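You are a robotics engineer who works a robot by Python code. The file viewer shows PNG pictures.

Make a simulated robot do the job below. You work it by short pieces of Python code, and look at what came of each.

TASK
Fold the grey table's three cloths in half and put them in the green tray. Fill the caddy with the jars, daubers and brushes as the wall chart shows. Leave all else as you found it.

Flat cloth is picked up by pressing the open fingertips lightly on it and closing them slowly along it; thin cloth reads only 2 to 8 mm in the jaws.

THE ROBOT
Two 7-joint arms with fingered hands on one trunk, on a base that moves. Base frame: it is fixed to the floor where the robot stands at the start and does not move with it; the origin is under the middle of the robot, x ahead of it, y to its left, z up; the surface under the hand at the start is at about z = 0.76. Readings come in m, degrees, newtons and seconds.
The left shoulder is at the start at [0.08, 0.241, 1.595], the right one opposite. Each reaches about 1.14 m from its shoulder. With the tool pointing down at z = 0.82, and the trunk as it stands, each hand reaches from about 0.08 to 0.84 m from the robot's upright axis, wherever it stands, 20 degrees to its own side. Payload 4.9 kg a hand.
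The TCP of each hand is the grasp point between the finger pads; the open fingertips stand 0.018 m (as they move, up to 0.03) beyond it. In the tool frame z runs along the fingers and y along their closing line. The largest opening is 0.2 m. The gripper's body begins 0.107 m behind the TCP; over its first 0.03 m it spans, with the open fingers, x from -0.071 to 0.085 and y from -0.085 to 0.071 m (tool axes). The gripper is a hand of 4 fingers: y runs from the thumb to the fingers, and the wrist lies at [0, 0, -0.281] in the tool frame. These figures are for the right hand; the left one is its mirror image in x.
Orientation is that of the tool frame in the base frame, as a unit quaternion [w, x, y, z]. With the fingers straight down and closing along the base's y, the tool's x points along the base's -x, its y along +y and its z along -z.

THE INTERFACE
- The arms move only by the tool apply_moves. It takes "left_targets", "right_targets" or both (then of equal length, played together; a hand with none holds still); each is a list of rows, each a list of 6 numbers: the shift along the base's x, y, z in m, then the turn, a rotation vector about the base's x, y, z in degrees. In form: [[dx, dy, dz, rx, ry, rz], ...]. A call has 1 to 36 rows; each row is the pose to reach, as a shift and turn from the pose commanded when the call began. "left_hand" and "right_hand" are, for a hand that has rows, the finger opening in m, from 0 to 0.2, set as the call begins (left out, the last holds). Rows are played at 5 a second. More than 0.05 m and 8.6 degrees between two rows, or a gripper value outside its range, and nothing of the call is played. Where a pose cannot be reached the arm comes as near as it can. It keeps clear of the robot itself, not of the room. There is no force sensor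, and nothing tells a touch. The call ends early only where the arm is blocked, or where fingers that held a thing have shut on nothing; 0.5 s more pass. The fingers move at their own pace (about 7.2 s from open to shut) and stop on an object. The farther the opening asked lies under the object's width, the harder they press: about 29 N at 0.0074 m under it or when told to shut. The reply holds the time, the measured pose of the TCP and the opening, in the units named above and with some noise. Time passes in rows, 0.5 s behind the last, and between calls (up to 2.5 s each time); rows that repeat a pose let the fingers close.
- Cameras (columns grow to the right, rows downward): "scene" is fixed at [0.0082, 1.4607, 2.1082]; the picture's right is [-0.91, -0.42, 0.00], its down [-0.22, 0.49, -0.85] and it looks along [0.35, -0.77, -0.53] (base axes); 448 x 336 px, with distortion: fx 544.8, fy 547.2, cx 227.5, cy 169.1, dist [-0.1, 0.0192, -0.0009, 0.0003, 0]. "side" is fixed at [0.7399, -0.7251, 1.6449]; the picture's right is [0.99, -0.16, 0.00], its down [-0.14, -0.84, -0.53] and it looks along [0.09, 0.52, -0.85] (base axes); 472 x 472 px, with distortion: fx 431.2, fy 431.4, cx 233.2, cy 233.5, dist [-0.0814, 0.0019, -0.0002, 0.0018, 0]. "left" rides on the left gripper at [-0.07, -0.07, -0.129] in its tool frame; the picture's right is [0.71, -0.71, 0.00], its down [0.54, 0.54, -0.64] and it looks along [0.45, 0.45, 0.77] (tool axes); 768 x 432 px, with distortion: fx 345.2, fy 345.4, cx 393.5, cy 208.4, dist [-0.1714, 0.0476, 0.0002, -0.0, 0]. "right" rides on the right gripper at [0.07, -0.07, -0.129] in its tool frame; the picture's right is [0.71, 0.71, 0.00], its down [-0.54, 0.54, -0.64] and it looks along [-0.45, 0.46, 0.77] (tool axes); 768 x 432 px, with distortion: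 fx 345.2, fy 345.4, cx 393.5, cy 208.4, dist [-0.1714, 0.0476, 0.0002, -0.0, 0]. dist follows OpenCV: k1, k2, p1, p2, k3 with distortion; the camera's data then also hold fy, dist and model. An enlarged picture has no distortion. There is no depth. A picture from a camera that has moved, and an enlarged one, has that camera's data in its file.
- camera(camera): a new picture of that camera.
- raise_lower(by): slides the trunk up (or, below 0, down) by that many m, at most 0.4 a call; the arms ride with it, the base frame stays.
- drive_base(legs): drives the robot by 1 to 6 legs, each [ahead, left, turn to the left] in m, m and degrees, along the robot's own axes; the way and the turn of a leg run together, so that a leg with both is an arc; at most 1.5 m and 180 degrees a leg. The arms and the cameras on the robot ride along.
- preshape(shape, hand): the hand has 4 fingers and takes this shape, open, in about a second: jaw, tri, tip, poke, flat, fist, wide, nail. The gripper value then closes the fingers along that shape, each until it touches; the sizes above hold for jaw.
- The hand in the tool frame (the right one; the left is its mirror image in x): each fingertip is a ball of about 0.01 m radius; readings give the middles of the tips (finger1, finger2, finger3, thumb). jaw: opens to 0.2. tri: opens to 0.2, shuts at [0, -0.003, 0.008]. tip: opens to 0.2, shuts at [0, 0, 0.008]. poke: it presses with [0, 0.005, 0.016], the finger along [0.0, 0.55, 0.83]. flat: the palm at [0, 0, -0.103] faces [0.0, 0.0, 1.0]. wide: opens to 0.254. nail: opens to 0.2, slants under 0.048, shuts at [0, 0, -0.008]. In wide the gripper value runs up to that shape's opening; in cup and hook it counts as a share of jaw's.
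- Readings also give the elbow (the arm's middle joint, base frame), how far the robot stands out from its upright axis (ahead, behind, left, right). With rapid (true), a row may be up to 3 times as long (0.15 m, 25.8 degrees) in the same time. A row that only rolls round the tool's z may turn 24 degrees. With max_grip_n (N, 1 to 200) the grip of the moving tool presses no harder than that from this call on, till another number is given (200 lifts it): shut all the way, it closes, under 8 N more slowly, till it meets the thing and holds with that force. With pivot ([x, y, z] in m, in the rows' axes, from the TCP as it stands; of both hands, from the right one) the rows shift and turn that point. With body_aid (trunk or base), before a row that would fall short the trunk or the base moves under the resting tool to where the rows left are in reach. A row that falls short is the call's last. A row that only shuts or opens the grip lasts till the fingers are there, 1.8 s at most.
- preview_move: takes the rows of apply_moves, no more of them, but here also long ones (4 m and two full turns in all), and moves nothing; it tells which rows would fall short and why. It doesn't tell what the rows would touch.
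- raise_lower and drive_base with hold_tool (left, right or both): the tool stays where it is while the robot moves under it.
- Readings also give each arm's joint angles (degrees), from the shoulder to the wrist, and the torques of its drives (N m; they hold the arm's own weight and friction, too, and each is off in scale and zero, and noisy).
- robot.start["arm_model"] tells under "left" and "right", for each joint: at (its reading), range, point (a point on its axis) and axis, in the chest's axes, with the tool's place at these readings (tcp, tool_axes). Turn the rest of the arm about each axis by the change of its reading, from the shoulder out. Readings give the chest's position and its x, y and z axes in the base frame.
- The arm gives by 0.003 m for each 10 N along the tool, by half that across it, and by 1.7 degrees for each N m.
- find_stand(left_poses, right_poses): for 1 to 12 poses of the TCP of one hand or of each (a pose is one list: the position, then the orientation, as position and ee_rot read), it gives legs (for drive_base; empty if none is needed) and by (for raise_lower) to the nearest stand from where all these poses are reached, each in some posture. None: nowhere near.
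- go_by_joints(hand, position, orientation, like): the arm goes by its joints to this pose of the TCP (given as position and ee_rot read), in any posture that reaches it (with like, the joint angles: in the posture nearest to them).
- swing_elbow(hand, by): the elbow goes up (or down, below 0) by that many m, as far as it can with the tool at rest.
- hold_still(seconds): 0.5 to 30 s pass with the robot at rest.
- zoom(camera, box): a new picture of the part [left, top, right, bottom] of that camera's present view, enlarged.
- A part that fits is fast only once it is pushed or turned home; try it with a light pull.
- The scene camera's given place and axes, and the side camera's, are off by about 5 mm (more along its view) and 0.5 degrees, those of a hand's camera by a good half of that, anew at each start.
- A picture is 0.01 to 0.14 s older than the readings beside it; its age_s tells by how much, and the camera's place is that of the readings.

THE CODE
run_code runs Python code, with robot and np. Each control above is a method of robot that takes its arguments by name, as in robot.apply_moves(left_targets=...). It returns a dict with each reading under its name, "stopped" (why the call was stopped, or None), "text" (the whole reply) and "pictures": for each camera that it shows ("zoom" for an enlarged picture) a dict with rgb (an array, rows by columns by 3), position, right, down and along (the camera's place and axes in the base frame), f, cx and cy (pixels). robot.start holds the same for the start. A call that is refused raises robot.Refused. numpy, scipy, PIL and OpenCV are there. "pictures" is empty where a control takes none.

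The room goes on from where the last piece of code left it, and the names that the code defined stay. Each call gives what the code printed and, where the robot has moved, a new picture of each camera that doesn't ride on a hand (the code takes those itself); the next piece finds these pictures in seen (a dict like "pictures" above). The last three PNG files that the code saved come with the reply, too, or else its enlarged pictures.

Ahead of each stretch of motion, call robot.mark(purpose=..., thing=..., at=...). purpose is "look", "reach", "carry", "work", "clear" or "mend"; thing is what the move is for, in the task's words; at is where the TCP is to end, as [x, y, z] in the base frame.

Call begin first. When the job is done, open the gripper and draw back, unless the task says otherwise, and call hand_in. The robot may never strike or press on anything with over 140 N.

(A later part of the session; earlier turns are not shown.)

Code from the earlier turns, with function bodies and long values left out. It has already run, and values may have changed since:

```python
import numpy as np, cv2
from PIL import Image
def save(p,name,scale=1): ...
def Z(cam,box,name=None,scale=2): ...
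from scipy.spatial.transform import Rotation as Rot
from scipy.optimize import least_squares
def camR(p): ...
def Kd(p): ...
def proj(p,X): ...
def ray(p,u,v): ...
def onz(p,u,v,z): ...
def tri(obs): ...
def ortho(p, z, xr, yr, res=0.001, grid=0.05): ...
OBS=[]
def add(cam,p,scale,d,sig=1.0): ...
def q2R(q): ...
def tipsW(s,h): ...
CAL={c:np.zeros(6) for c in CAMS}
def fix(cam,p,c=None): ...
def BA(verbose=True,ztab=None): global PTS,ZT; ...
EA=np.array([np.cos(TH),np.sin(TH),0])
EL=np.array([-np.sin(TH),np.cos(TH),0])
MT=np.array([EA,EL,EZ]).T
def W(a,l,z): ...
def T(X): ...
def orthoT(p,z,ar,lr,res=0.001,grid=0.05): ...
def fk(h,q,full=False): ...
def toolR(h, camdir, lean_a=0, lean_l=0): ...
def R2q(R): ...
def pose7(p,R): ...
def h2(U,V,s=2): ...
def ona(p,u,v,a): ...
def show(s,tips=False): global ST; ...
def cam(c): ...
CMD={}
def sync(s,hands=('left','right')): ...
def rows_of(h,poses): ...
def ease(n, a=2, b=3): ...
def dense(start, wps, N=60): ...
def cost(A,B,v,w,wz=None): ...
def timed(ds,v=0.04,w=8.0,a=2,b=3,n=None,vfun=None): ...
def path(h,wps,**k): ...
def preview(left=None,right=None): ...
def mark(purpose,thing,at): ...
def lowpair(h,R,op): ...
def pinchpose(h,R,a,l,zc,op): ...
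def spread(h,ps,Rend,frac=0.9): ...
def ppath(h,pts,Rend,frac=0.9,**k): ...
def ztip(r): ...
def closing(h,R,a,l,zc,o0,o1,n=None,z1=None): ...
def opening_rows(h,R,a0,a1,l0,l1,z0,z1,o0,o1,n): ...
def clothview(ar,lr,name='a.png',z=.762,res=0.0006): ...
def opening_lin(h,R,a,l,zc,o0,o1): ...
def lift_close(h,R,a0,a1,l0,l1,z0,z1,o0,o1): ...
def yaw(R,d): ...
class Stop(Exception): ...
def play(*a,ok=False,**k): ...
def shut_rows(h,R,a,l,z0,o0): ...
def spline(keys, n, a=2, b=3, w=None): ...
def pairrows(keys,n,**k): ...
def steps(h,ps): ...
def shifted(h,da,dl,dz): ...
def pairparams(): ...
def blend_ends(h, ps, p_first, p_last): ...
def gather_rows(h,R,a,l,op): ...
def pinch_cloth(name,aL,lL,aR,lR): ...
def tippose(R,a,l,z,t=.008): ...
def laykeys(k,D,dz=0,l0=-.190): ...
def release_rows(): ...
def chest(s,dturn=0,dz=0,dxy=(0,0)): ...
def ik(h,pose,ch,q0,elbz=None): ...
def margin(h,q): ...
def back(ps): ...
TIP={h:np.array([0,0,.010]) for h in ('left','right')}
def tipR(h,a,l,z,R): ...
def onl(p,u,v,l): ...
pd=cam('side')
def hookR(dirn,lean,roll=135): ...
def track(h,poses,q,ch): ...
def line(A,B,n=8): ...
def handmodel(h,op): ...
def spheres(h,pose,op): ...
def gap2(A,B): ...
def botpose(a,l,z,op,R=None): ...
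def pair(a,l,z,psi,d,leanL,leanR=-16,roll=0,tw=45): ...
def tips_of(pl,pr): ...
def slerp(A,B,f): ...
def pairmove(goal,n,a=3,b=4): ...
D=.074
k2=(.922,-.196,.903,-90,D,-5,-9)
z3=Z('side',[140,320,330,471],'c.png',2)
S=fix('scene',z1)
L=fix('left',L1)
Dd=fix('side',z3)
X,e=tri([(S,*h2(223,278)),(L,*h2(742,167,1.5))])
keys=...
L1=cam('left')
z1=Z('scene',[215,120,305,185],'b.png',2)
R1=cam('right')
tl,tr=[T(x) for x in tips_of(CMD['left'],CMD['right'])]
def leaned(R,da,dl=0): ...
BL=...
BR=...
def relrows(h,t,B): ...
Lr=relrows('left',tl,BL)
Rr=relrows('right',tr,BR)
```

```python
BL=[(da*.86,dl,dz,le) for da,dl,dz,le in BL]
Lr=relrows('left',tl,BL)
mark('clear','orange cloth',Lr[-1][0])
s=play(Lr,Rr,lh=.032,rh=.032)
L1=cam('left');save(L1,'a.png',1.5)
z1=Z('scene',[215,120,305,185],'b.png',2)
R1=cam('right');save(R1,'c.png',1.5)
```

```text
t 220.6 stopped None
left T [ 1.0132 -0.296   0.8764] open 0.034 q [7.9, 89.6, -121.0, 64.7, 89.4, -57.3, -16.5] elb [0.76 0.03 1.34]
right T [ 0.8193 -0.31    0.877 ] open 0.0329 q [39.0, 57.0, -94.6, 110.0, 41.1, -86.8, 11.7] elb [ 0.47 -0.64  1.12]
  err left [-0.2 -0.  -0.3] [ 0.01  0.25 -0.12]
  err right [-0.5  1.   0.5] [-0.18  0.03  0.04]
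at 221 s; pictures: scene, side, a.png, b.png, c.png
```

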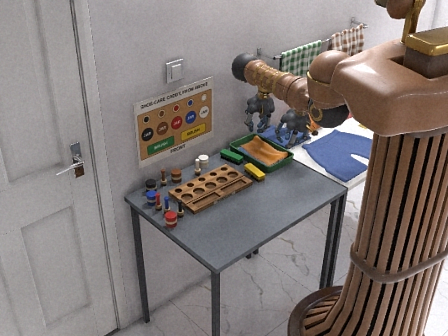

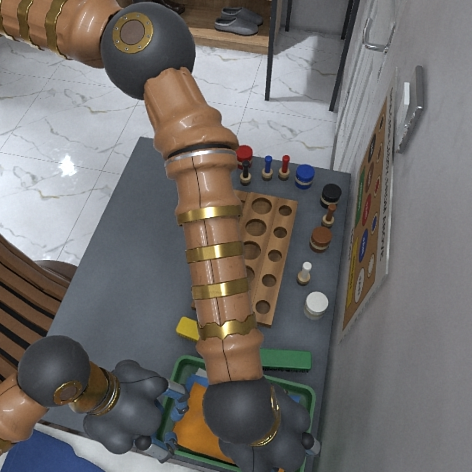

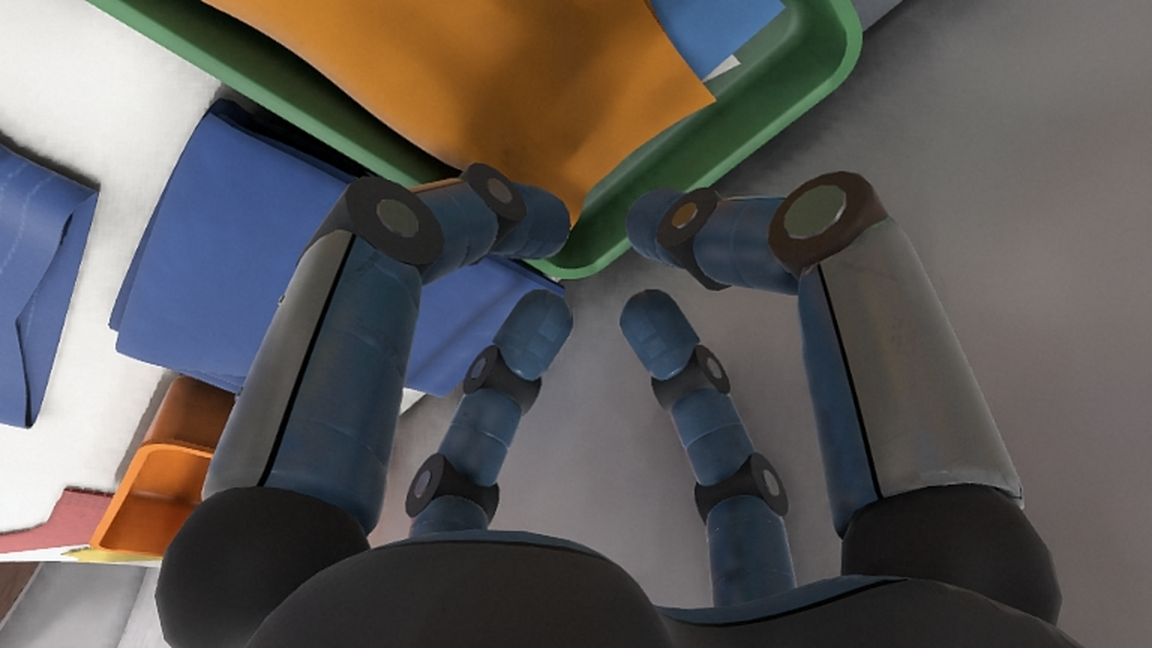

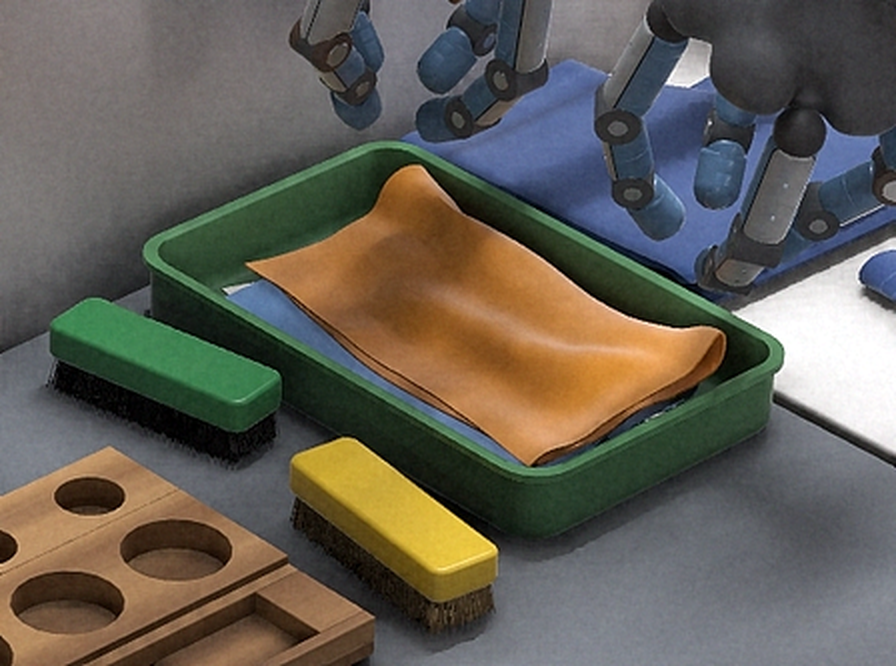

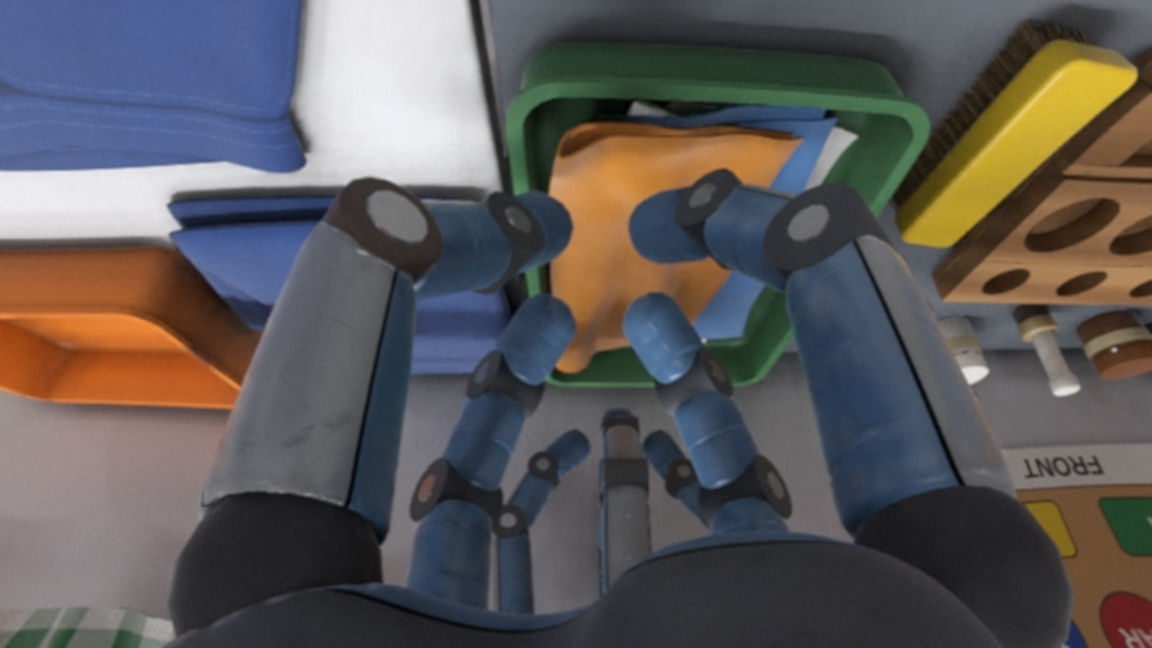

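```python
print({k:T(v).round(4).tolist() for k,v in PTS.items()} if len(PTS)<80 else len(PTS)); print(CAL)
zb=Z('scene',[215,140,275,190],'a.png',2)
zr=Z('right',[560,0,768,240],'b.png',1.5)
```

```text
(p, z, ar, lr, res=0.001, grid=0.05)
{'D1': [0.9446, 0.2256, 0.7855], 'D2': [0.9434, 0.1619, 0.7856], 'D3': [0.9426, 0.0982, 0.7852], 'D4': [0.9417, 0.0342, 0.7851], 'D5': [0.9408, -0.0301, 0.7858], 'J1': [0.8869, 0.2268, 0.7853], 'J2': [0.8856, 0.1629, 0.7852], 'J3': [0.8847, 0.0996, 0.7842], 'J4': [0.8839, 0.0349, 0.7847], 'J5': [0.883, -0.0288, 0.7839], 'bFL': [0.7675, 0.1328, 0.7604], 'bFR': [0.7637, -0.0868, 0.7607], 'bNL': [0.5191, 0.1383, 0.7608], 'bNR': [0.5129, -0.0796, 0.7604], 'cBL': [0.9704, 0.2597, 0.7854], 'cBR': [0.9653, -0.0646, 0.7838], 'cFL': [0.7954, 0.263, 0.7804], 'cFR': [0.7906, -0.062, 0.7789], 'dblack': [0.8279, 0.3085, 0.835], 'dblue': [0.8792, 0.3362, 0.8353], 'dbrown': [1.0497, 0.225, 0.8342], 'dred': [0.9216, 0.3472, 0.8354], 'dwhite': [1.015, 0.0622, 0.835], 'jblack': [1.0464, 0.2937, 0.8073], 'jblue': [0.9747, 0.3407, 0.8071], 'jbrown': [1.0379, 0.1635, 0.8072], 'jred': [0.8094, 0.3691, 0.8078], 'jwhite': [1.049, -0.0018, 0.8072], 'oFL': [0.7681, 0.382, 0.7609], 'oFR': [0.7631, 0.1628, 0.7608], 'oNL': [0.5185, 0.3892, 0.7608], 'oNR': [0.5143, 0.17, 0.7608], 'tBL': [1.0936, 0.403, 0.7573], 'tNL': [0.5005, 0.4039, 0.7584], 'tNR': [0.501, -0.3543, 0.7587], 'wFL': [0.7679, -0.1181, 0.7609], 'wFR': [0.7629, -0.3362, 0.7605], 'wNL': [0.5174, -0.1113, 0.7607], 'wNR': [0.5124, -0.3304, 0.7607]}
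{'side': array([ 0.00233213,  0.00046436, -0.00048824,  0.00390569,  0.00596579,
       -0.00650744]), 'scene': array([ 0.00160016,  0.00397095, -0.00359495,  0.01046167, -0.00644599,
        0.00731169]), 'left': array([-0.00135607, -0.00103737, -0.00131835,  0.00209613,  0.00034065,
        0.00223411]), 'right': array([-0.00291178, -0.00135997, -0.00252199, -0.00304878, -0.00257111,
       -0.0005995 ])}
at 221 s; pictures: a.png, b.png
```

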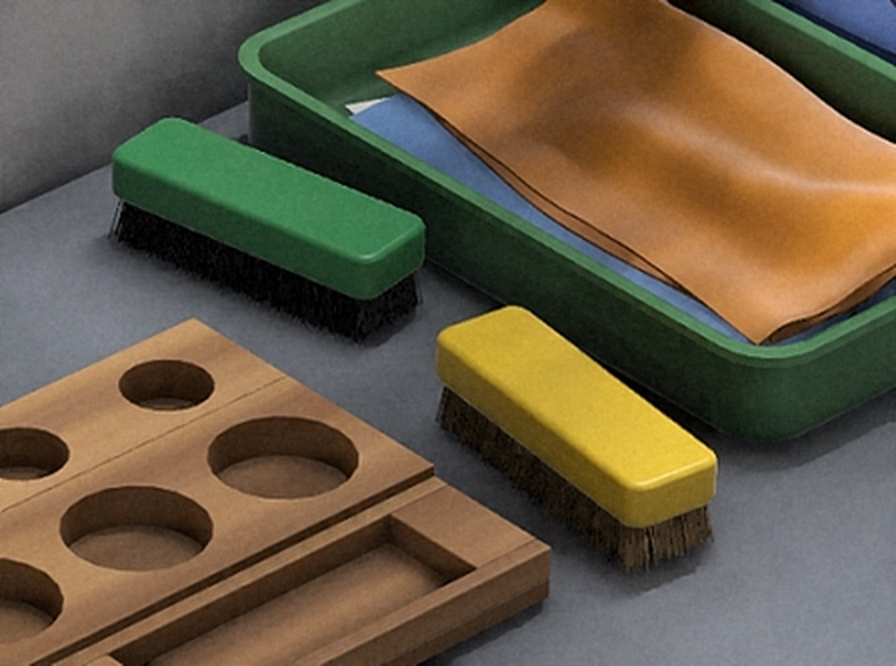

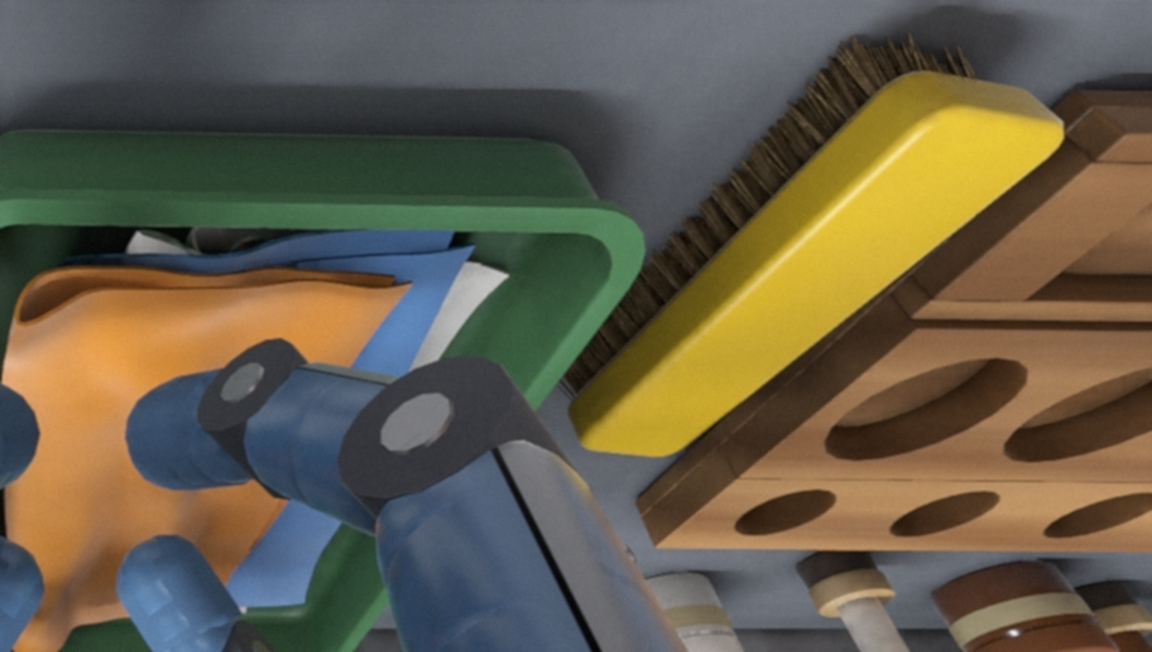

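```python
Sb=fix('scene',zb);Rb=fix('right',zr);Pd=fix('side',pd)
ar=(.76,1.08);lr=(-.19,-.05)
ims=[orthoT(p,.795,ar,lr,.0004,.02) for p in (Pd,Sb,Rb)]
Image.fromarray(np.hstack(ims)).save('a.png')
zc=Z('scene',[165,160,255,210],'b.png',2);Sc=fix('scene',zc)
zd=Z('side',[225,185,370,330],'c.png',2)
```

```text
at 221 s; pictures: a.png, b.png, c.png
```

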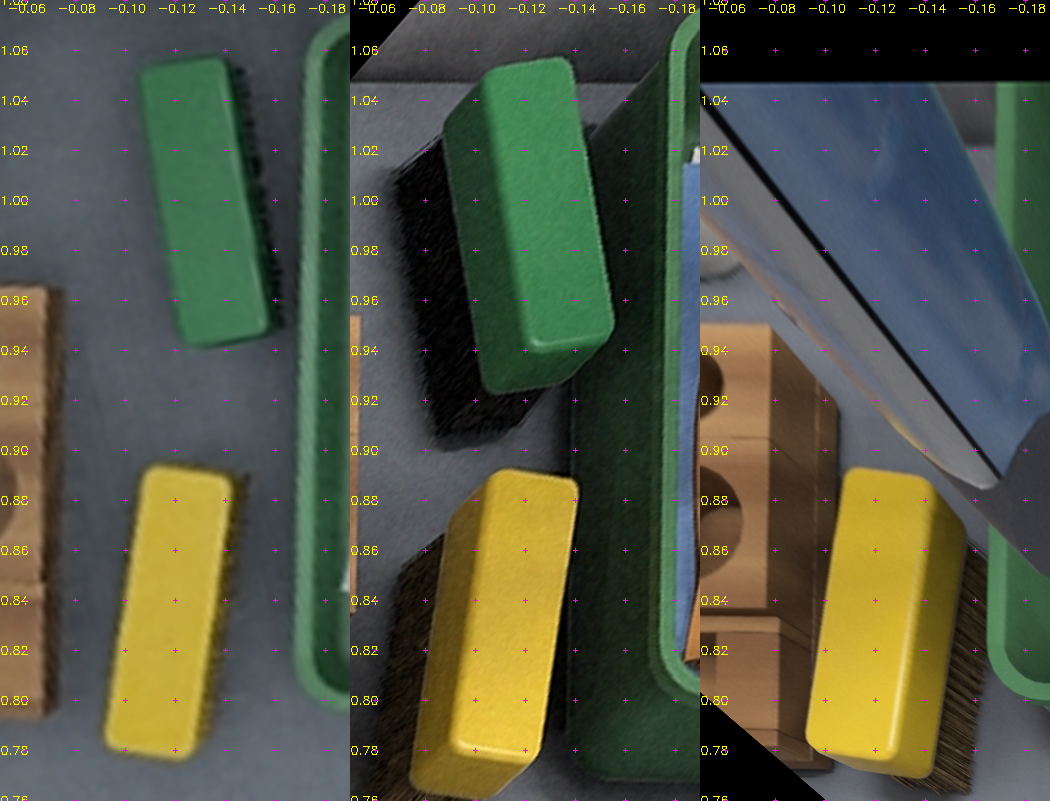

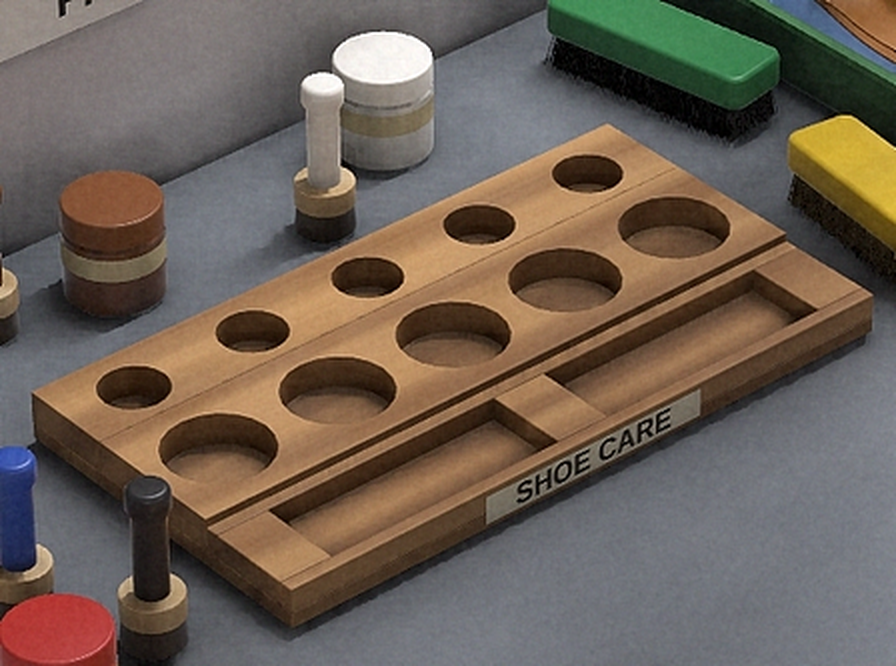

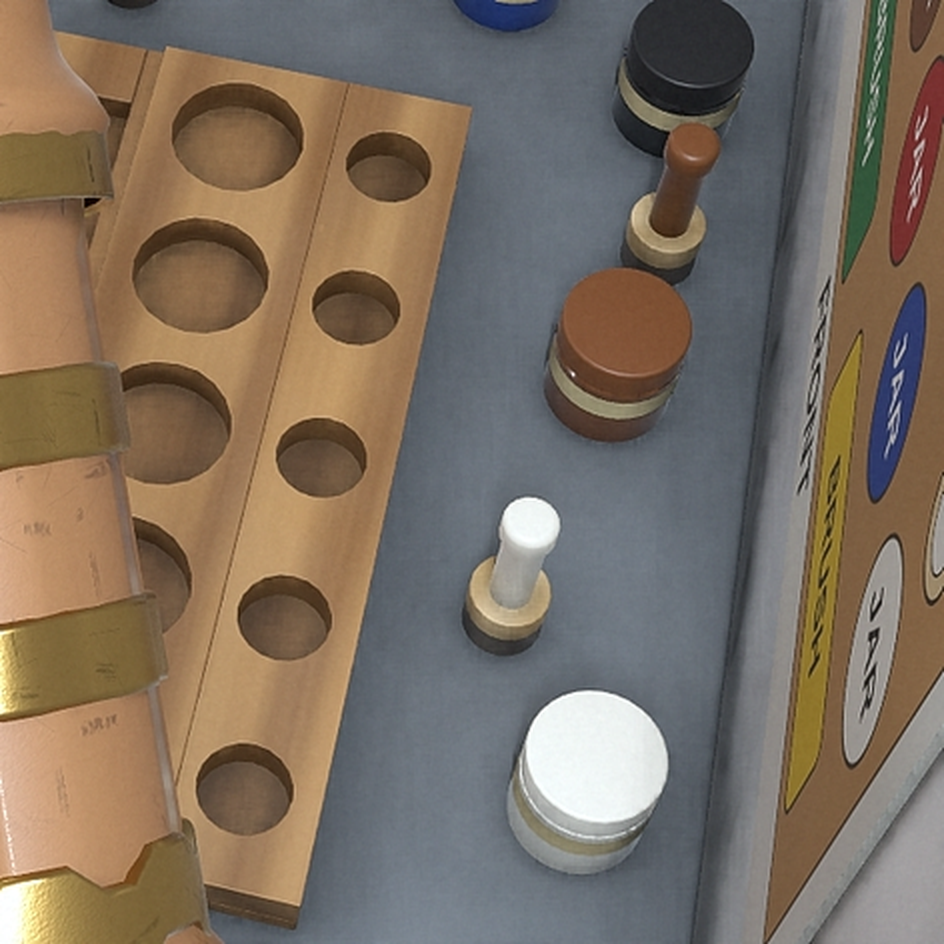

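```python
from scipy.ndimage import map_coordinates, gaussian_filter
def Wn(X): return np.asarray(X)@MT.T
def circ(a,l,z,r,n=48,t0=0,t1=360):
    t=np.radians(np.linspace(t0,t1,n));return np.stack([a+r*np.cos(t),l+r*np.sin(t),np.full(n,z)],1)
def seg(A,B,n=24,m=.08): return np.array(A)+np.linspace(m,1-m,n)[:,None]*(np.array(B)-np.array(A))
def place(X,a,l,yw):
    c,s=np.cos(np.radians(yw)),np.sin(np.radians(yw));X=np.asarray(X,float);return np.stack([a+c*X[:,0]-s*X[:,1],l+s*X[:,0]+c*X[:,1],X[:,2]],1)
def overlay(p,curves,name=None,scale=2,col=(255,0,255),crop=None,im=None):
    if im is None: im=np.array(Image.fromarray(p['rgb']).resize((int(p['rgb'].shape[1]*scale),int(p['rgb'].shape[0]*scale)),Image.LANCZOS))
    for C in curves:
        Xc=(Wn(C)-np.array(p['position']))@camR(p).T
        uv=(proj(p,Wn(C))+.5)*scale-.5
        for (u,v),x in zip(uv,Xc):
            if x[2]>0.02 and np.hypot(x[0],x[1])<1.9*x[2] and 0<=u<im.shape[1] and 0<=v<im.shape[0]: cv2.circle(im,(int(round(u*8)),int(round(v*8))),8,col,-1,cv2.LINE_AA,3)
    if name: Image.fromarray(im if crop is None else im[crop[1]:crop[3],crop[0]:crop[2]]).save(name)
    return im
def find_edges(p,C,smm,thr=2.5,mask=None):
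    img=p.setdefault('_g',None)
    if img is None: img=p['_g']=gaussian_filter(p['rgb'].astype(float),(1,1,0))
    X=Wn(C);Xc=(X-np.array(p['position']))@camR(p).T
    uv=proj(p,X);t=np.gradient(uv,axis=0);t/=np.linalg.norm(t,axis=1)[:,None]+1e-9;nn=np.stack([-t[:,1],t[:,0]],1)
    ppm=p['f']/np.maximum(Xc[:,2],.02)/1000;k=np.linspace(-1,1,41)
    sp=np.maximum(ppm*smm,2.0)
    Q=uv[:,None]+nn[:,None]*(k[None,:,None]*sp[:,None,None]);H,Wd=img.shape[:2]
    def sm(Q): return np.stack([map_coordinates(img[...,c],[Q[...,1],Q[...,0]],order=1,mode='nearest') for c in range(3)],-1)
    g=0
    for o in (-1.5,0,1.5): g=g+(sm(Q+nn[:,None]*.7+t[:,None]*o)-sm(Q-nn[:,None]*.7+t[:,None]*o))/3
    g=np.linalg.norm(g,axis=2)/1.4;gw=g*(1-.35*k**2);i=gw.argmax(1);ar_=np.arange(len(i))
    ok=(i>0)&(i<40)&(g[ar_,i]>thr)&(uv[:,0]>3)&(uv[:,0]<Wd-4)&(uv[:,1]>3)&(uv[:,1]<H-4)&(Xc[:,2]>.02)&(np.hypot(Xc[:,0],Xc[:,1])<1.9*Xc[:,2])
    if mask is not None: ok&=mask(uv,X)
    wgt=np.clip(g-.75*g[ar_,i][:,None],0,None)*(abs(k[None]-k[i][:,None])*sp[:,None]<2.5);kk=(wgt*k).sum(1)/(wgt.sum(1)+1e-9)
    return ok,uv+nn*(kk*sp)[:,None],nn,ppm
def edgefit(views,fn,x0,free,srch=(2.5,1.5,1.0),shift=0,verbose=True,prior=None):
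    # views: list of (pic,mask,weight); fn(x,pic)-> list of curves; shift: sd (mm) of a free image shift per view
    x=dict(x0);sh=np.zeros((len(views),2))
    for smm in srch:
        obs=[]
        for vi,(p,mask,w) in enumerate(views):
            q=dict(p);q['cx']=p['cx']+sh[vi,0];q['cy']=p['cy']+sh[vi,1]
            obs.append([find_edges(q,C,smm,mask=mask) for C in fn(x,p)]);p['_g']=q.get('_g')
        def res(v,det=False):
            y=dict(x);y.update(zip(free,v[:len(free)]));s_=v[len(free):].reshape(-1,2);r=[];d=[]
            for vi,(p,mask,w) in enumerate(views):
                Cs=fn(y,p);ok,e,nn,ppm=[np.concatenate([o[j] for o in obs[vi]]) for j in range(4)]
                rr=(((proj(p,Wn(np.vstack(Cs)))+s_[vi]-e)*nn).sum(1)/ppm)[ok];r.append(rr*w/.3)
                pm=np.median(ppm[ok]) if ok.any() else 1
                r.append(s_[vi]/pm/max(shift,1e-3)*3);d.append((int(ok.sum()),round(float(np.median(abs(rr))),2) if ok.any() else None,(s_[vi]/pm).round(1).tolist()))
            if prior: r.append([(y[k]-m)/sd*3 for k,(m,sd) in prior.items()])
            return d if det else np.concatenate(r)
        v0=np.concatenate([[x[k] for k in free],sh.ravel()]);xs=[.3 if k.startswith(('yaw','t')) else .001 for k in free]+[1]*sh.size
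        s=least_squares(res,v0,x_scale=xs,loss='soft_l1')
        x.update(zip(free,s.x[:len(free)]));sh=s.x[len(free):].reshape(-1,2)
    if verbose: print({k:round(float(x[k]),4) for k in free});print(res(s.x,True))
    return x
def caddy_curves(x,p=None,holes=True):
    out=[]
    for i in range(5):
        out+=[circ(0,(2-i)*x['p'],x['z'],x['rj']),circ(x['da'],(2-i)*x['p'],x['z'],x['rd'],32)]
    for sg in (1,-1):
        a0,a1=x['sa']-x['sw'],x['sa']+x['sw'];l0,l1=sg*x['sc']-x['sl'],sg*x['sc']+x['sl'];z=x['zf']
        out+=[seg((a0,l0,z),(a0,l1,z)),seg((a1,l0,z),(a1,l1,z)),seg((a0,l0,z),(a1,l0,z),12),seg((a0,l1,z),(a1,l1,z),12)]
    h=x['hl'];z=x['z'];zf=x['zf']
    out+=[seg((x['b'],-h,z),(x['b'],h,z),40),seg((x['f'],-h,zf),(x['f'],h,zf),40)]+[seg((x['m'],s*h,z),(x['b'],s*h,z)) for s in (1,-1)]+[seg((x['f'],s*h,zf),(x['m'],s*h,zf),12) for s in (1,-1)]
    return [place(C,x['a'],x['l'],x['yaw']) for C in out]
for uv in ((270,511),(497,399),(558,440),(333,556),(546,374),(757,269),(816,312),(606,416),(292,590),(873,294)): print(T(onz(Sc,*h2(*uv),.7795)).round(4),end=' ')
pics={}
for o in OBS: pics.setdefault(id(o[1]),[o[0],o[1],[]])[2].append(o[2])
for v in pics.values(): print(v[0],v[1]['rgb'].shape,round(v[1]['f']),T(v[1]['position']).round(2),v[2])
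```

```text
[0.8438 0.2345 0.7795] [0.8414 0.1121 0.7795] [0.802  0.1127 0.7795] [0.8029 0.2349 0.7795] [0.8413 0.0842 0.7795] [ 0.8394 -0.0387  0.7795] [ 0.7981 -0.0346  0.7795] [0.8014 0.086  0.7795] [0.7965 0.2619 0.7795] [ 0.7915 -0.063   0.7795] side (472, 472, 3) 1552 [ 0.96 -0.38  1.64] ['jred', 'dblack', 'dblue', 'dred', 'jblue', 'jblack', 'dbrown', 'jbrown', 'J1', 'J2', 'J3', 'D1', 'D2', 'D3', 'cBL', 'cFL', 'tBL', 'oFL']
scene (333, 448, 3) 2134 [-0.56  1.35  2.11] ['jred', 'dblack', 'dblue', 'dred', 'jblue', 'jblack', 'dbrown', 'jbrown', 'dwhite', 'jwhite', 'J1', 'J2', 'D1', 'D2', 'D3', 'D4', 'cBL', 'cFL', 'cBR', 'tBL', 'oFL', 'oFR', 'bFL', 'tl0', 'tl1']
side (472, 472, 3) 1215 [ 0.96 -0.38  1.64] ['jbrown', 'dwhite', 'jwhite', 'J3', 'J4', 'J5', 'D2', 'D3', 'D4', 'D5', 'cBR', 'cFR', 'bFL']
side (472, 472, 3) 818 [ 0.96 -0.38  1.64] ['oNL', 'oFL', 'oFR', 'oNR', 'bNL', 'bFL', 'bFR', 'wFL', 'tNL', 'tr0', 'tr2', 'tr3', 'tl3']
side (472, 472, 3) 576 [ 0.96 -0.38  1.64] ['wFL', 'wFR', 'wNR', 'tNR']
scene (333, 448, 3) 796 [-0.56  1.35  2.11] ['oNL', 'oNR', 'oFL', 'oFR', 'bNL', 'tNL']
scene (333, 448, 3) 2416 [-0.56  1.35  2.11] ['wFR', 'tr0', 'tr1', 'tr2', 'tr3']
right (432, 768, 3) 345 [ 0.63 -0.23  1.14] ['J5', 'J4', 'J3', 'J2', 'J1', 'D5', 'D4', 'D2', 'D1', 'bFR', 'bNR', 'bNL', 'bFL', 'oFR', 'oNR', 'oNL', 'oFL', 'wFL', 'wNL', 'tNL', 'cBR', 'cFR', 'tr1', 'tr2']
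left (432, 768, 3) 345 [0.59 0.27 1.11] ['oNL', 'tNL', 'tl1', 'tl2']
side (472, 472, 3) 1461 [ 0.96 -0.38  1.64] ['tl0', 'tl1', 'tl2', 'tl3']
left (432, 768, 3) 345 [ 0.78 -0.37  1.11] ['wFL', 'wNL', 'bFR', 'bNR', 'bNL', 'bFL', 'oFR', 'oNR', 'J5', 'J4', 'cFR']
right (432, 768, 3) 345 [ 0.44 -0.73  1.14] ['wFR', 'wNL', 'bNR']
right (432, 768, 3) 345 [ 0.64 -0.42  0.93] ['wFR', 'wNR', 'wNL', 'wFL']
left (432, 768, 3) 345 [ 0.54 -0.14  0.95] ['wFL', 'bFR']
at 221 s; pictures: none, as the robot has not moved
```

```python
PV=[(v[0],v[1]) for v in pics.values()]
Vs=[fix(*PV[0]),fix(*PV[2]),Sc,Sb,fix(*PV[7]),fix(*PV[10]),Rb]
CX=dict(a=.8847,l=.0993,yaw=-.9,p=.0639,z=.785,zf=.7795,rj=.025,rd=.016,da=.0577,sa=-.0635,sw=.0205,sc=.0745,sl=.061,hl=.162,b=.083,f=-.092,m=-.037)
def notmask(*boxes):
    def m(uv,X):
        ok=np.ones(len(uv),bool)
        for b in boxes: ok&=~((uv[:,0]>b[0])&(uv[:,0]<b[2])&(uv[:,1]>b[1])&(uv[:,1]<b[3]))
        return ok
    return m
free=[k for k in CX if k!='m']
CX=edgefit([(Vs[0],None,1),(Vs[1],None,1),(Sc,None,1),(Sb,None,.7),(Vs[4],None,.7)],caddy_curves,CX,free,shift=1.0)
ims=[overlay(p,caddy_curves(CX)) for p in Vs[:3]]
for im,n in zip(ims,'abc'): Image.fromarray(im).save(n+'.png')
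```

```text
{'a': 0.885, 'l': 0.0986, 'yaw': -0.8898, 'p': 0.0639, 'z': 0.7859, 'zf': 0.7816, 'rj': 0.0247, 'rd': 0.0158, 'da': 0.0579, 'sa': -0.0639, 'sw': 0.0212, 'sc': 0.0749, 'sl': 0.0611, 'hl': 0.1626, 'b': 0.0838, 'f': -0.0918}
[(367, 0.09, [-0.5, -0.0]), (492, 0.1, [-0.5, -0.2]), (691, 0.06, [-0.2, 1.3]), (272, 0.06, [-0.0, 1.3]), (689, 0.47, [0.6, -0.2])]
at 221 s; pictures: a.png, b.png, c.png
```

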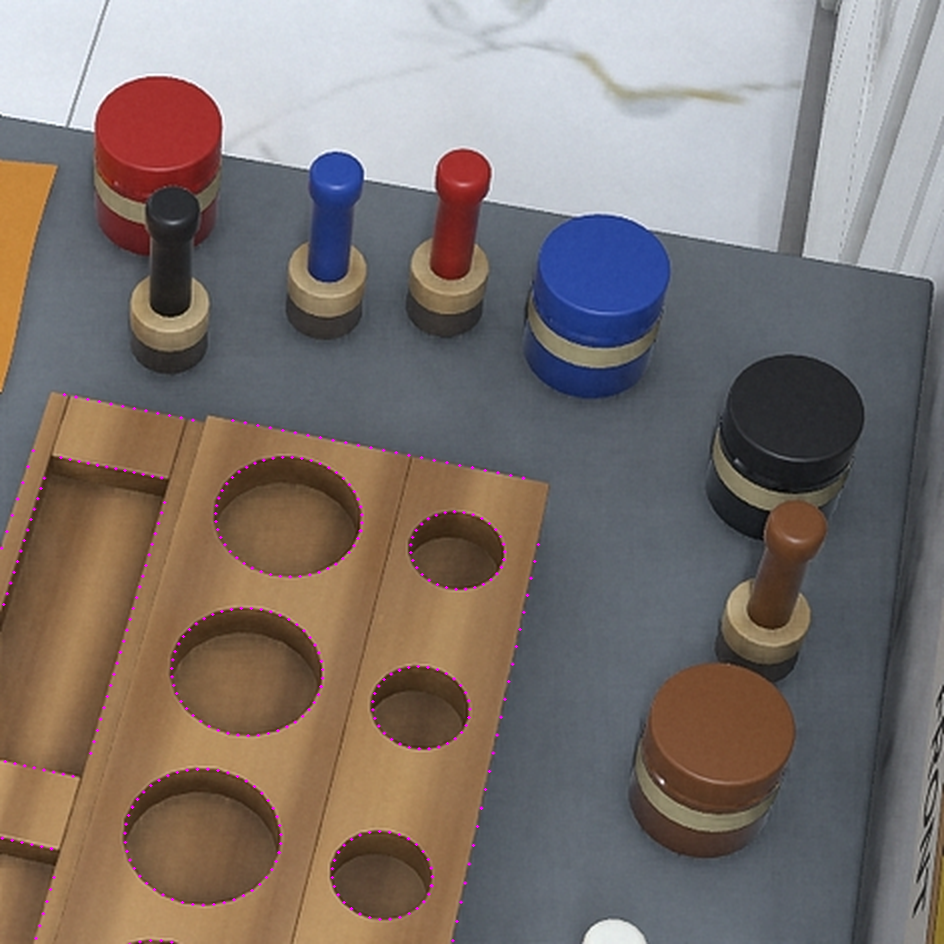

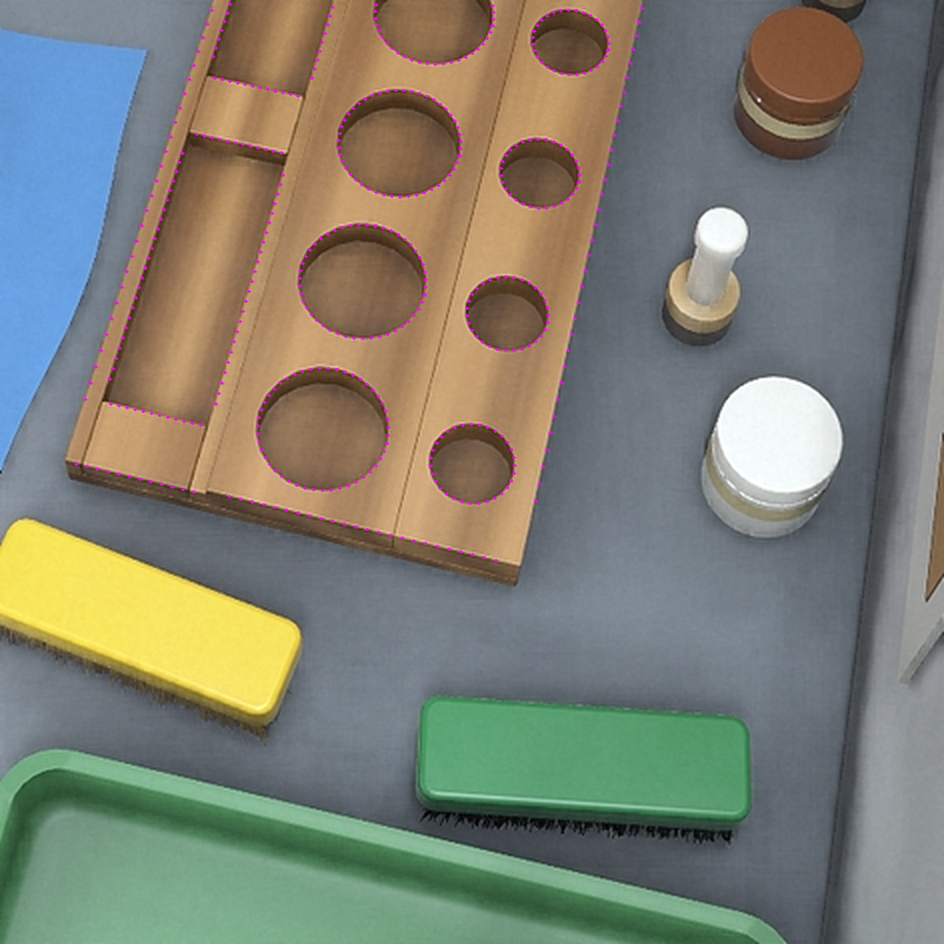

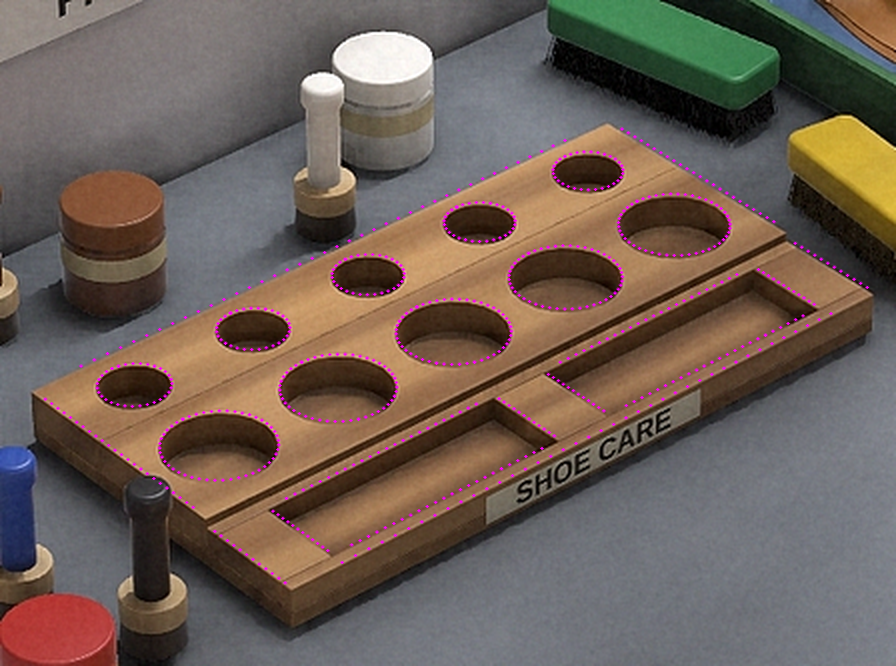

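```python
def shiftpic(p,mm,dist):
    q=dict(p);k=p['f']/dist/1000;q['cx']=p['cx']+mm[0]*k;q['cy']=p['cy']+mm[1]*k;return q
def dirfrom(p,a,l):
    c=T(p['position']);return np.degrees(np.arctan2(l-c[1],a-c[0]))
def jar_curves(x,p):
    d=dirfrom(p,x['a'],x['l'])
    return [circ(x['a'],x['l'],x['z']+x['h']-.001,x['r'],40,d-88,d+88),circ(x['a'],x['l'],x['z']+.001,x['rb'],36,d+100,d+260)]
def daub_curves(x,p):
    d=dirfrom(p,x['a'],x['l'])
    return [circ(x['a'],x['l'],x['z']+x['h']-.002,x['r'],24,d-88,d+88),circ(x['a'],x['l'],x['z']+.001,x['rb'],24,d+100,d+260),circ(x['a'],x['l'],x['z']+x['hh'],x['rh'],10,d+45,d+88),circ(x['a'],x['l'],x['z']+x['hh'],x['rh'],10,d-88,d-45)]
def brush_curves(x,p):
    hl,hw,z=x['hl'],x['hw'],x['z']+x['h'];c=T(p['position']);out=[]
    for A,B,nrm in (((-hl,hw),(hl,hw),(0,1)),((-hl,-hw),(hl,-hw),(0,-1)),((hl,-hw),(hl,hw),(1,0)),((-hl,-hw),(-hl,hw),(-1,0))):
        nw=place([[*nrm,0]],0,0,x['yaw'])[0];mid=place([[(A[0]+B[0])/2,(A[1]+B[1])/2,z]],x['a'],x['l'],x['yaw'])[0]
        zz=z-.002 if (c-mid)@nw<0 else z-x['hb']
        out.append(place(seg((*A,zz),(*B,zz),30 if nrm[0]==0 else 10,.08 if nrm[0]==0 else .22),x['a'],x['l'],x['yaw']))
    return out
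Sb2=shiftpic(Sb,(0,1.3),2.5);Sc2=shiftpic(Sc,(-.2,1.3),2.4)
Va=shiftpic(Vs[0],(-.5,0),1.0);Vb=shiftpic(Vs[1],(-.5,-.2),.95)
BR={}
for n,a,l,yw in (('green',.9997,-.130,10),('yellow',.835,-.117,-8.5)):
    x=dict(a=a,l=l,yaw=yw,hl=.057,hw=.018,z=.76,h=.036,hb=.015)
    BR[n]=edgefit([(Vb,None,1),(Sb2,None,1)]+([(Rb,None,.7)] if n=='yellow' else []),brush_curves,x,['a','l','yaw','hl','hw','h','hb'],shift=.3,prior=dict(hb=(.015,.002)))
zs=Z('scene',[135,150,215,232]);Sj=shiftpic(fix('scene',zs),(-.2,1.3),2.3)
IT={}
for n in ('red','blue','black','brown','white'):
    P0=T(PTS['j'+n]);x=dict(a=P0[0],l=P0[1],z=.76,h=.048,r=.022,rb=.022)
    print('j'+n,end=' ');IT['j'+n]=edgefit([(Va if n!='white' else Vb,None,1),(Sj,None,1)],jar_curves,x,['a','l','h','r','rb'],shift=.2)
for n in ('red','blue','black','brown','white'):
    P0=T(PTS['d'+n]);x=dict(a=P0[0],l=P0[1],z=.76,h=.076,r=.009,rb=.013,rh=.0135,hh=.022)
    print('d'+n,end=' ');IT['d'+n]=edgefit([(Va if n!='white' else Vb,None,1),(Sj,None,1)],daub_curves,x,['a','l','h','r','rb','rh','hh'],shift=.2,prior=dict(hh=(.022,.002)))
def allcurves(p): return sum([(jar_curves if k[0]=='j' else daub_curves)(v,p) for k,v in IT.items()],[])+sum([brush_curves(v,p) for v in BR.values()],[])
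for p,n in ((Va,'a'),(Vb,'b'),(Sj,'c')): overlay(p,allcurves(p),n+'.png')
```

```text
{'a': 0.9999, 'l': -0.1298, 'yaw': 9.5081, 'hl': 0.0554, 'hw': 0.0142, 'h': 0.0409, 'hb': 0.0237}
[(80, 0.11, [0.1, -0.1]), (80, 0.16, [0.1, 0.0])]
{'a': 0.8348, 'l': -0.1173, 'yaw': -8.4414, 'hl': 0.057, 'hw': 0.0178, 'h': 0.0374, 'hb': 0.0181}
[(68, 0.05, [-0.1, -0.0]), (80, 0.07, [-0.5, -0.2]), (80, 0.06, [-0.1, -0.2])]
jred {'a': 0.8103, 'l': 0.3687, 'h': 0.0496, 'r': 0.0226, 'rb': 0.0221}
[(71, 0.07, [-0.0, -0.0]), (76, 0.15, [-0.0, -0.1])]
jblue {'a': 0.9753, 'l': 0.3401, 'h': 0.0497, 'r': 0.0224, 'rb': 0.0221}
[(76, 0.07, [-0.2, 0.0]), (69, 0.14, [-0.1, -0.1])]
jblack {'a': 1.0472, 'l': 0.293, 'h': 0.0496, 'r': 0.0224, 'rb': 0.0225}
[(75, 0.15, [-0.1, 0.0]), (51, 0.25, [-0.1, -0.1])]
jbrown {'a': 1.0385, 'l': 0.1634, 'h': 0.0501, 'r': 0.0223, 'rb': 0.0226}
[(76, 0.14, [0.0, 0.1]), (75, 0.14, [-0.0, 0.1])]
jwhite {'a': 1.0497, 'l': -0.0021, 'h': 0.0498, 'r': 0.0225, 'rb': 0.0223}
[(76, 0.07, [-0.0, -0.0]), (74, 0.1, [-0.0, -0.1])]
dred {'a': 0.9219, 'l': 0.3471, 'h': 0.079, 'r': 0.0087, 'rb': 0.0136, 'rh': 0.0135, 'hh': 0.026}
[(68, 0.15, [-0.1, 0.1]), (68, 0.13, [-0.1, -0.0])]
dblue {'a': 0.8797, 'l': 0.3359, 'h': 0.0788, 'r': 0.0089, 'rb': 0.0133, 'rh': 0.0136, 'hh': 0.0259}
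[(68, 0.09, [-0.1, 0.0]), (56, 0.12, [-0.0, -0.1])]
dblack {'a': 0.8283, 'l': 0.3082, 'h': 0.0791, 'r': 0.0087, 'rb': 0.0135, 'rh': 0.0136, 'hh': 0.0261}
[(68, 0.19, [-0.0, 0.0]), (66, 0.21, [-0.0, 0.0])]
dbrown {'a': 1.05, 'l': 0.2248, 'h': 0.0788, 'r': 0.0088, 'rb': 0.0133, 'rh': 0.0135, 'hh': 0.0261}
[(57, 0.1, [-0.1, 0.0]), (68, 0.09, [-0.1, -0.1])]
dwhite {'a': 1.0152, 'l': 0.0617, 'h': 0.0796, 'r': 0.0085, 'rb': 0.0135, 'rh': 0.0136, 'hh': 0.0257}
[(68, 0.1, [0.1, -0.0]), (68, 0.27, [0.1, 0.1])]
at 221 s; pictures: a.png, b.png, c.png
```

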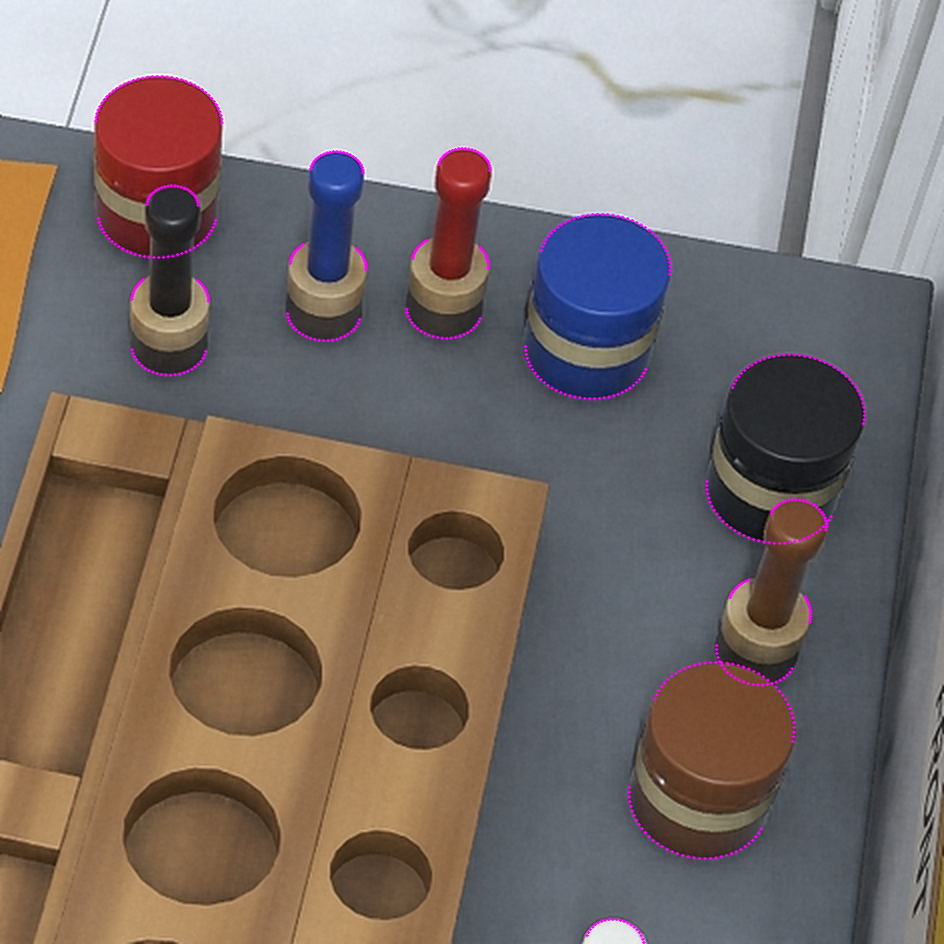

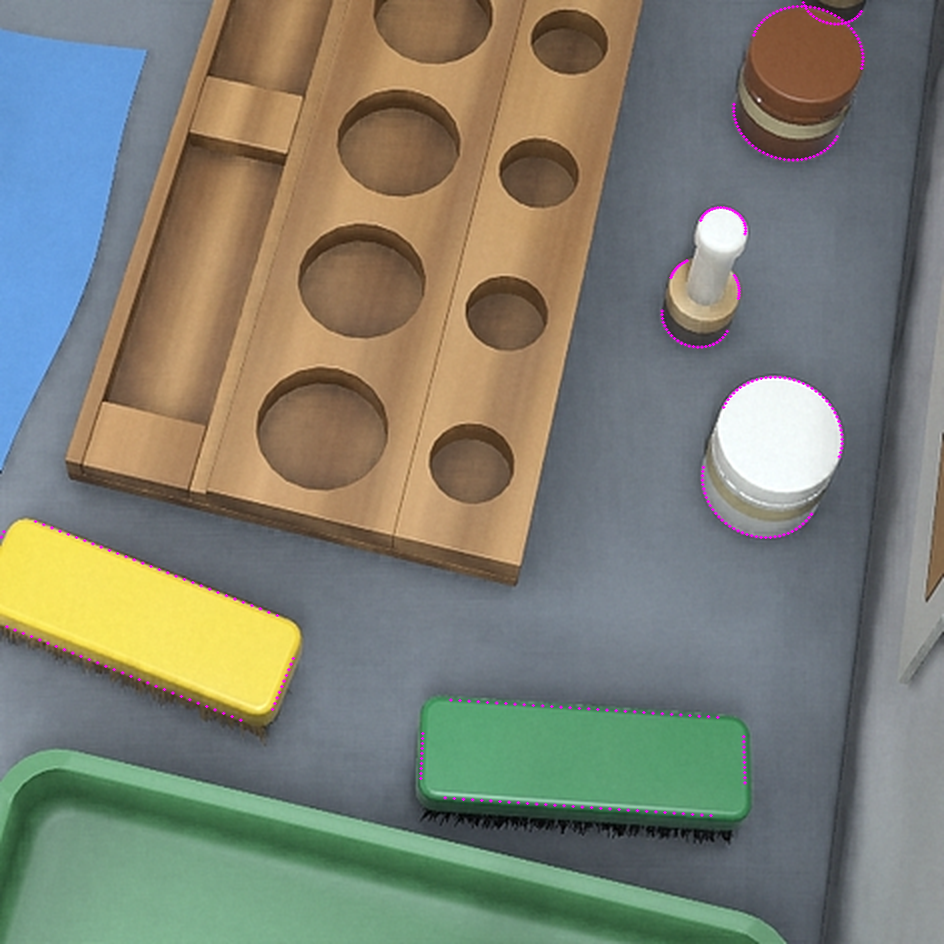

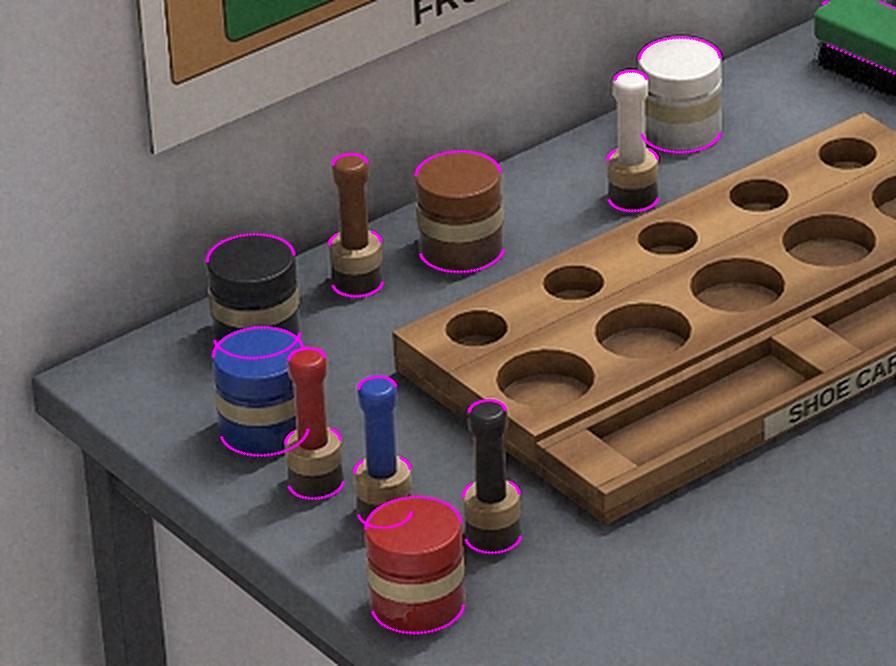

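```python
x=dict(BR['yellow']);x.update(a=.9999,l=-.1298,yaw=9.5)
BR['green']=edgefit([(Vb,None,1),(Sb2,None,1)],brush_curves,x,['a','l','yaw'],srch=(1.2,1.0),shift=.2)
def holes(x=None):
    x=CX if x is None else x
    H={}
    for i in range(5):
        H['J%d'%(i+1)]=place([[0,(2-i)*x['p'],0]],x['a'],x['l'],x['yaw'])[0][:2];H['D%d'%(i+1)]=place([[x['da'],(2-i)*x['p'],0]],x['a'],x['l'],x['yaw'])[0][:2]
    H['SL']=place([[x['sa'],x['sc'],0]],x['a'],x['l'],x['yaw'])[0][:2];H['SR']=place([[x['sa'],-x['sc'],0]],x['a'],x['l'],x['yaw'])[0][:2]
    return H
HO=holes();print({k:v.round(4).tolist() for k,v in HO.items()})
def floor_curves(x,p):
    out=[]
    for k,(a,l) in HO.items():
        d=dirfrom(p,a,l)
        if k[0]=='J': out.append(circ(a,l,x['zj'],CX['rj'],20,d-45,d+45))
        if k[0]=='D': out.append(circ(a,l,x['zd'],CX['rd'],12,d-30,d+30))
    return out
FX=edgefit([(Va,None,1),(Vb,None,1),(Sc2,None,1)],floor_curves,dict(zj=.768,zd=.768),['zj','zd'],srch=(2,1),shift=.1)
def slotfloor(x,p):
    a1=CX['sa']+CX['sw'];return [place(seg((a1,s*CX['sc']-.04,x['zs']),(a1,s*CX['sc']+.04,x['zs'])),CX['a'],CX['l'],CX['yaw']) for s in (1,-1)]
FS=edgefit([(Sc2,None,1)],slotfloor,dict(zs=.768),['zs'],srch=(3,1),shift=.05)
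overlay(Sc2,floor_curves(FX,Sc2)+slotfloor(FS,Sc2)+brush_curves(BR['green'],Sc2),'a.png')
ims=[orthoT(p,.7965,(.93,1.10),(-.19,-.09),.0002,.01) for p in (Pd,Sb2)]
Image.fromarray(np.hstack(ims)).save('b.png')
```

```text
{'a': 1.0007, 'l': -0.1314, 'yaw': 9.4645}
[(80, 0.1, [0.0, 0.1]), (80, 0.17, [-0.0, 0.3])]
{'J1': [0.887, 0.2264], 'D1': [0.9449, 0.2255], 'J2': [0.886, 0.1625], 'D2': [0.944, 0.1616], 'J3': [0.885, 0.0986], 'D3': [0.943, 0.0977], 'J4': [0.8841, 0.0347], 'D4': [0.942, 0.0338], 'J5': [0.8831, -0.0292], 'D5': [0.941, -0.0301], 'SL': [0.8223, 0.1745], 'SR': [0.8199, 0.0247]}
{'zj': 0.7706, 'zd': 0.7699}
[(96, 0.09, [-0.0, -0.1]), (108, 0.13, [-0.0, -0.1]), (156, 0.92, [-0.1, 2.9])]
{'zs': 0.7701}
[(48, 0.06, [-0.0, -0.0])]
at 221 s; pictures: a.png, b.png
```

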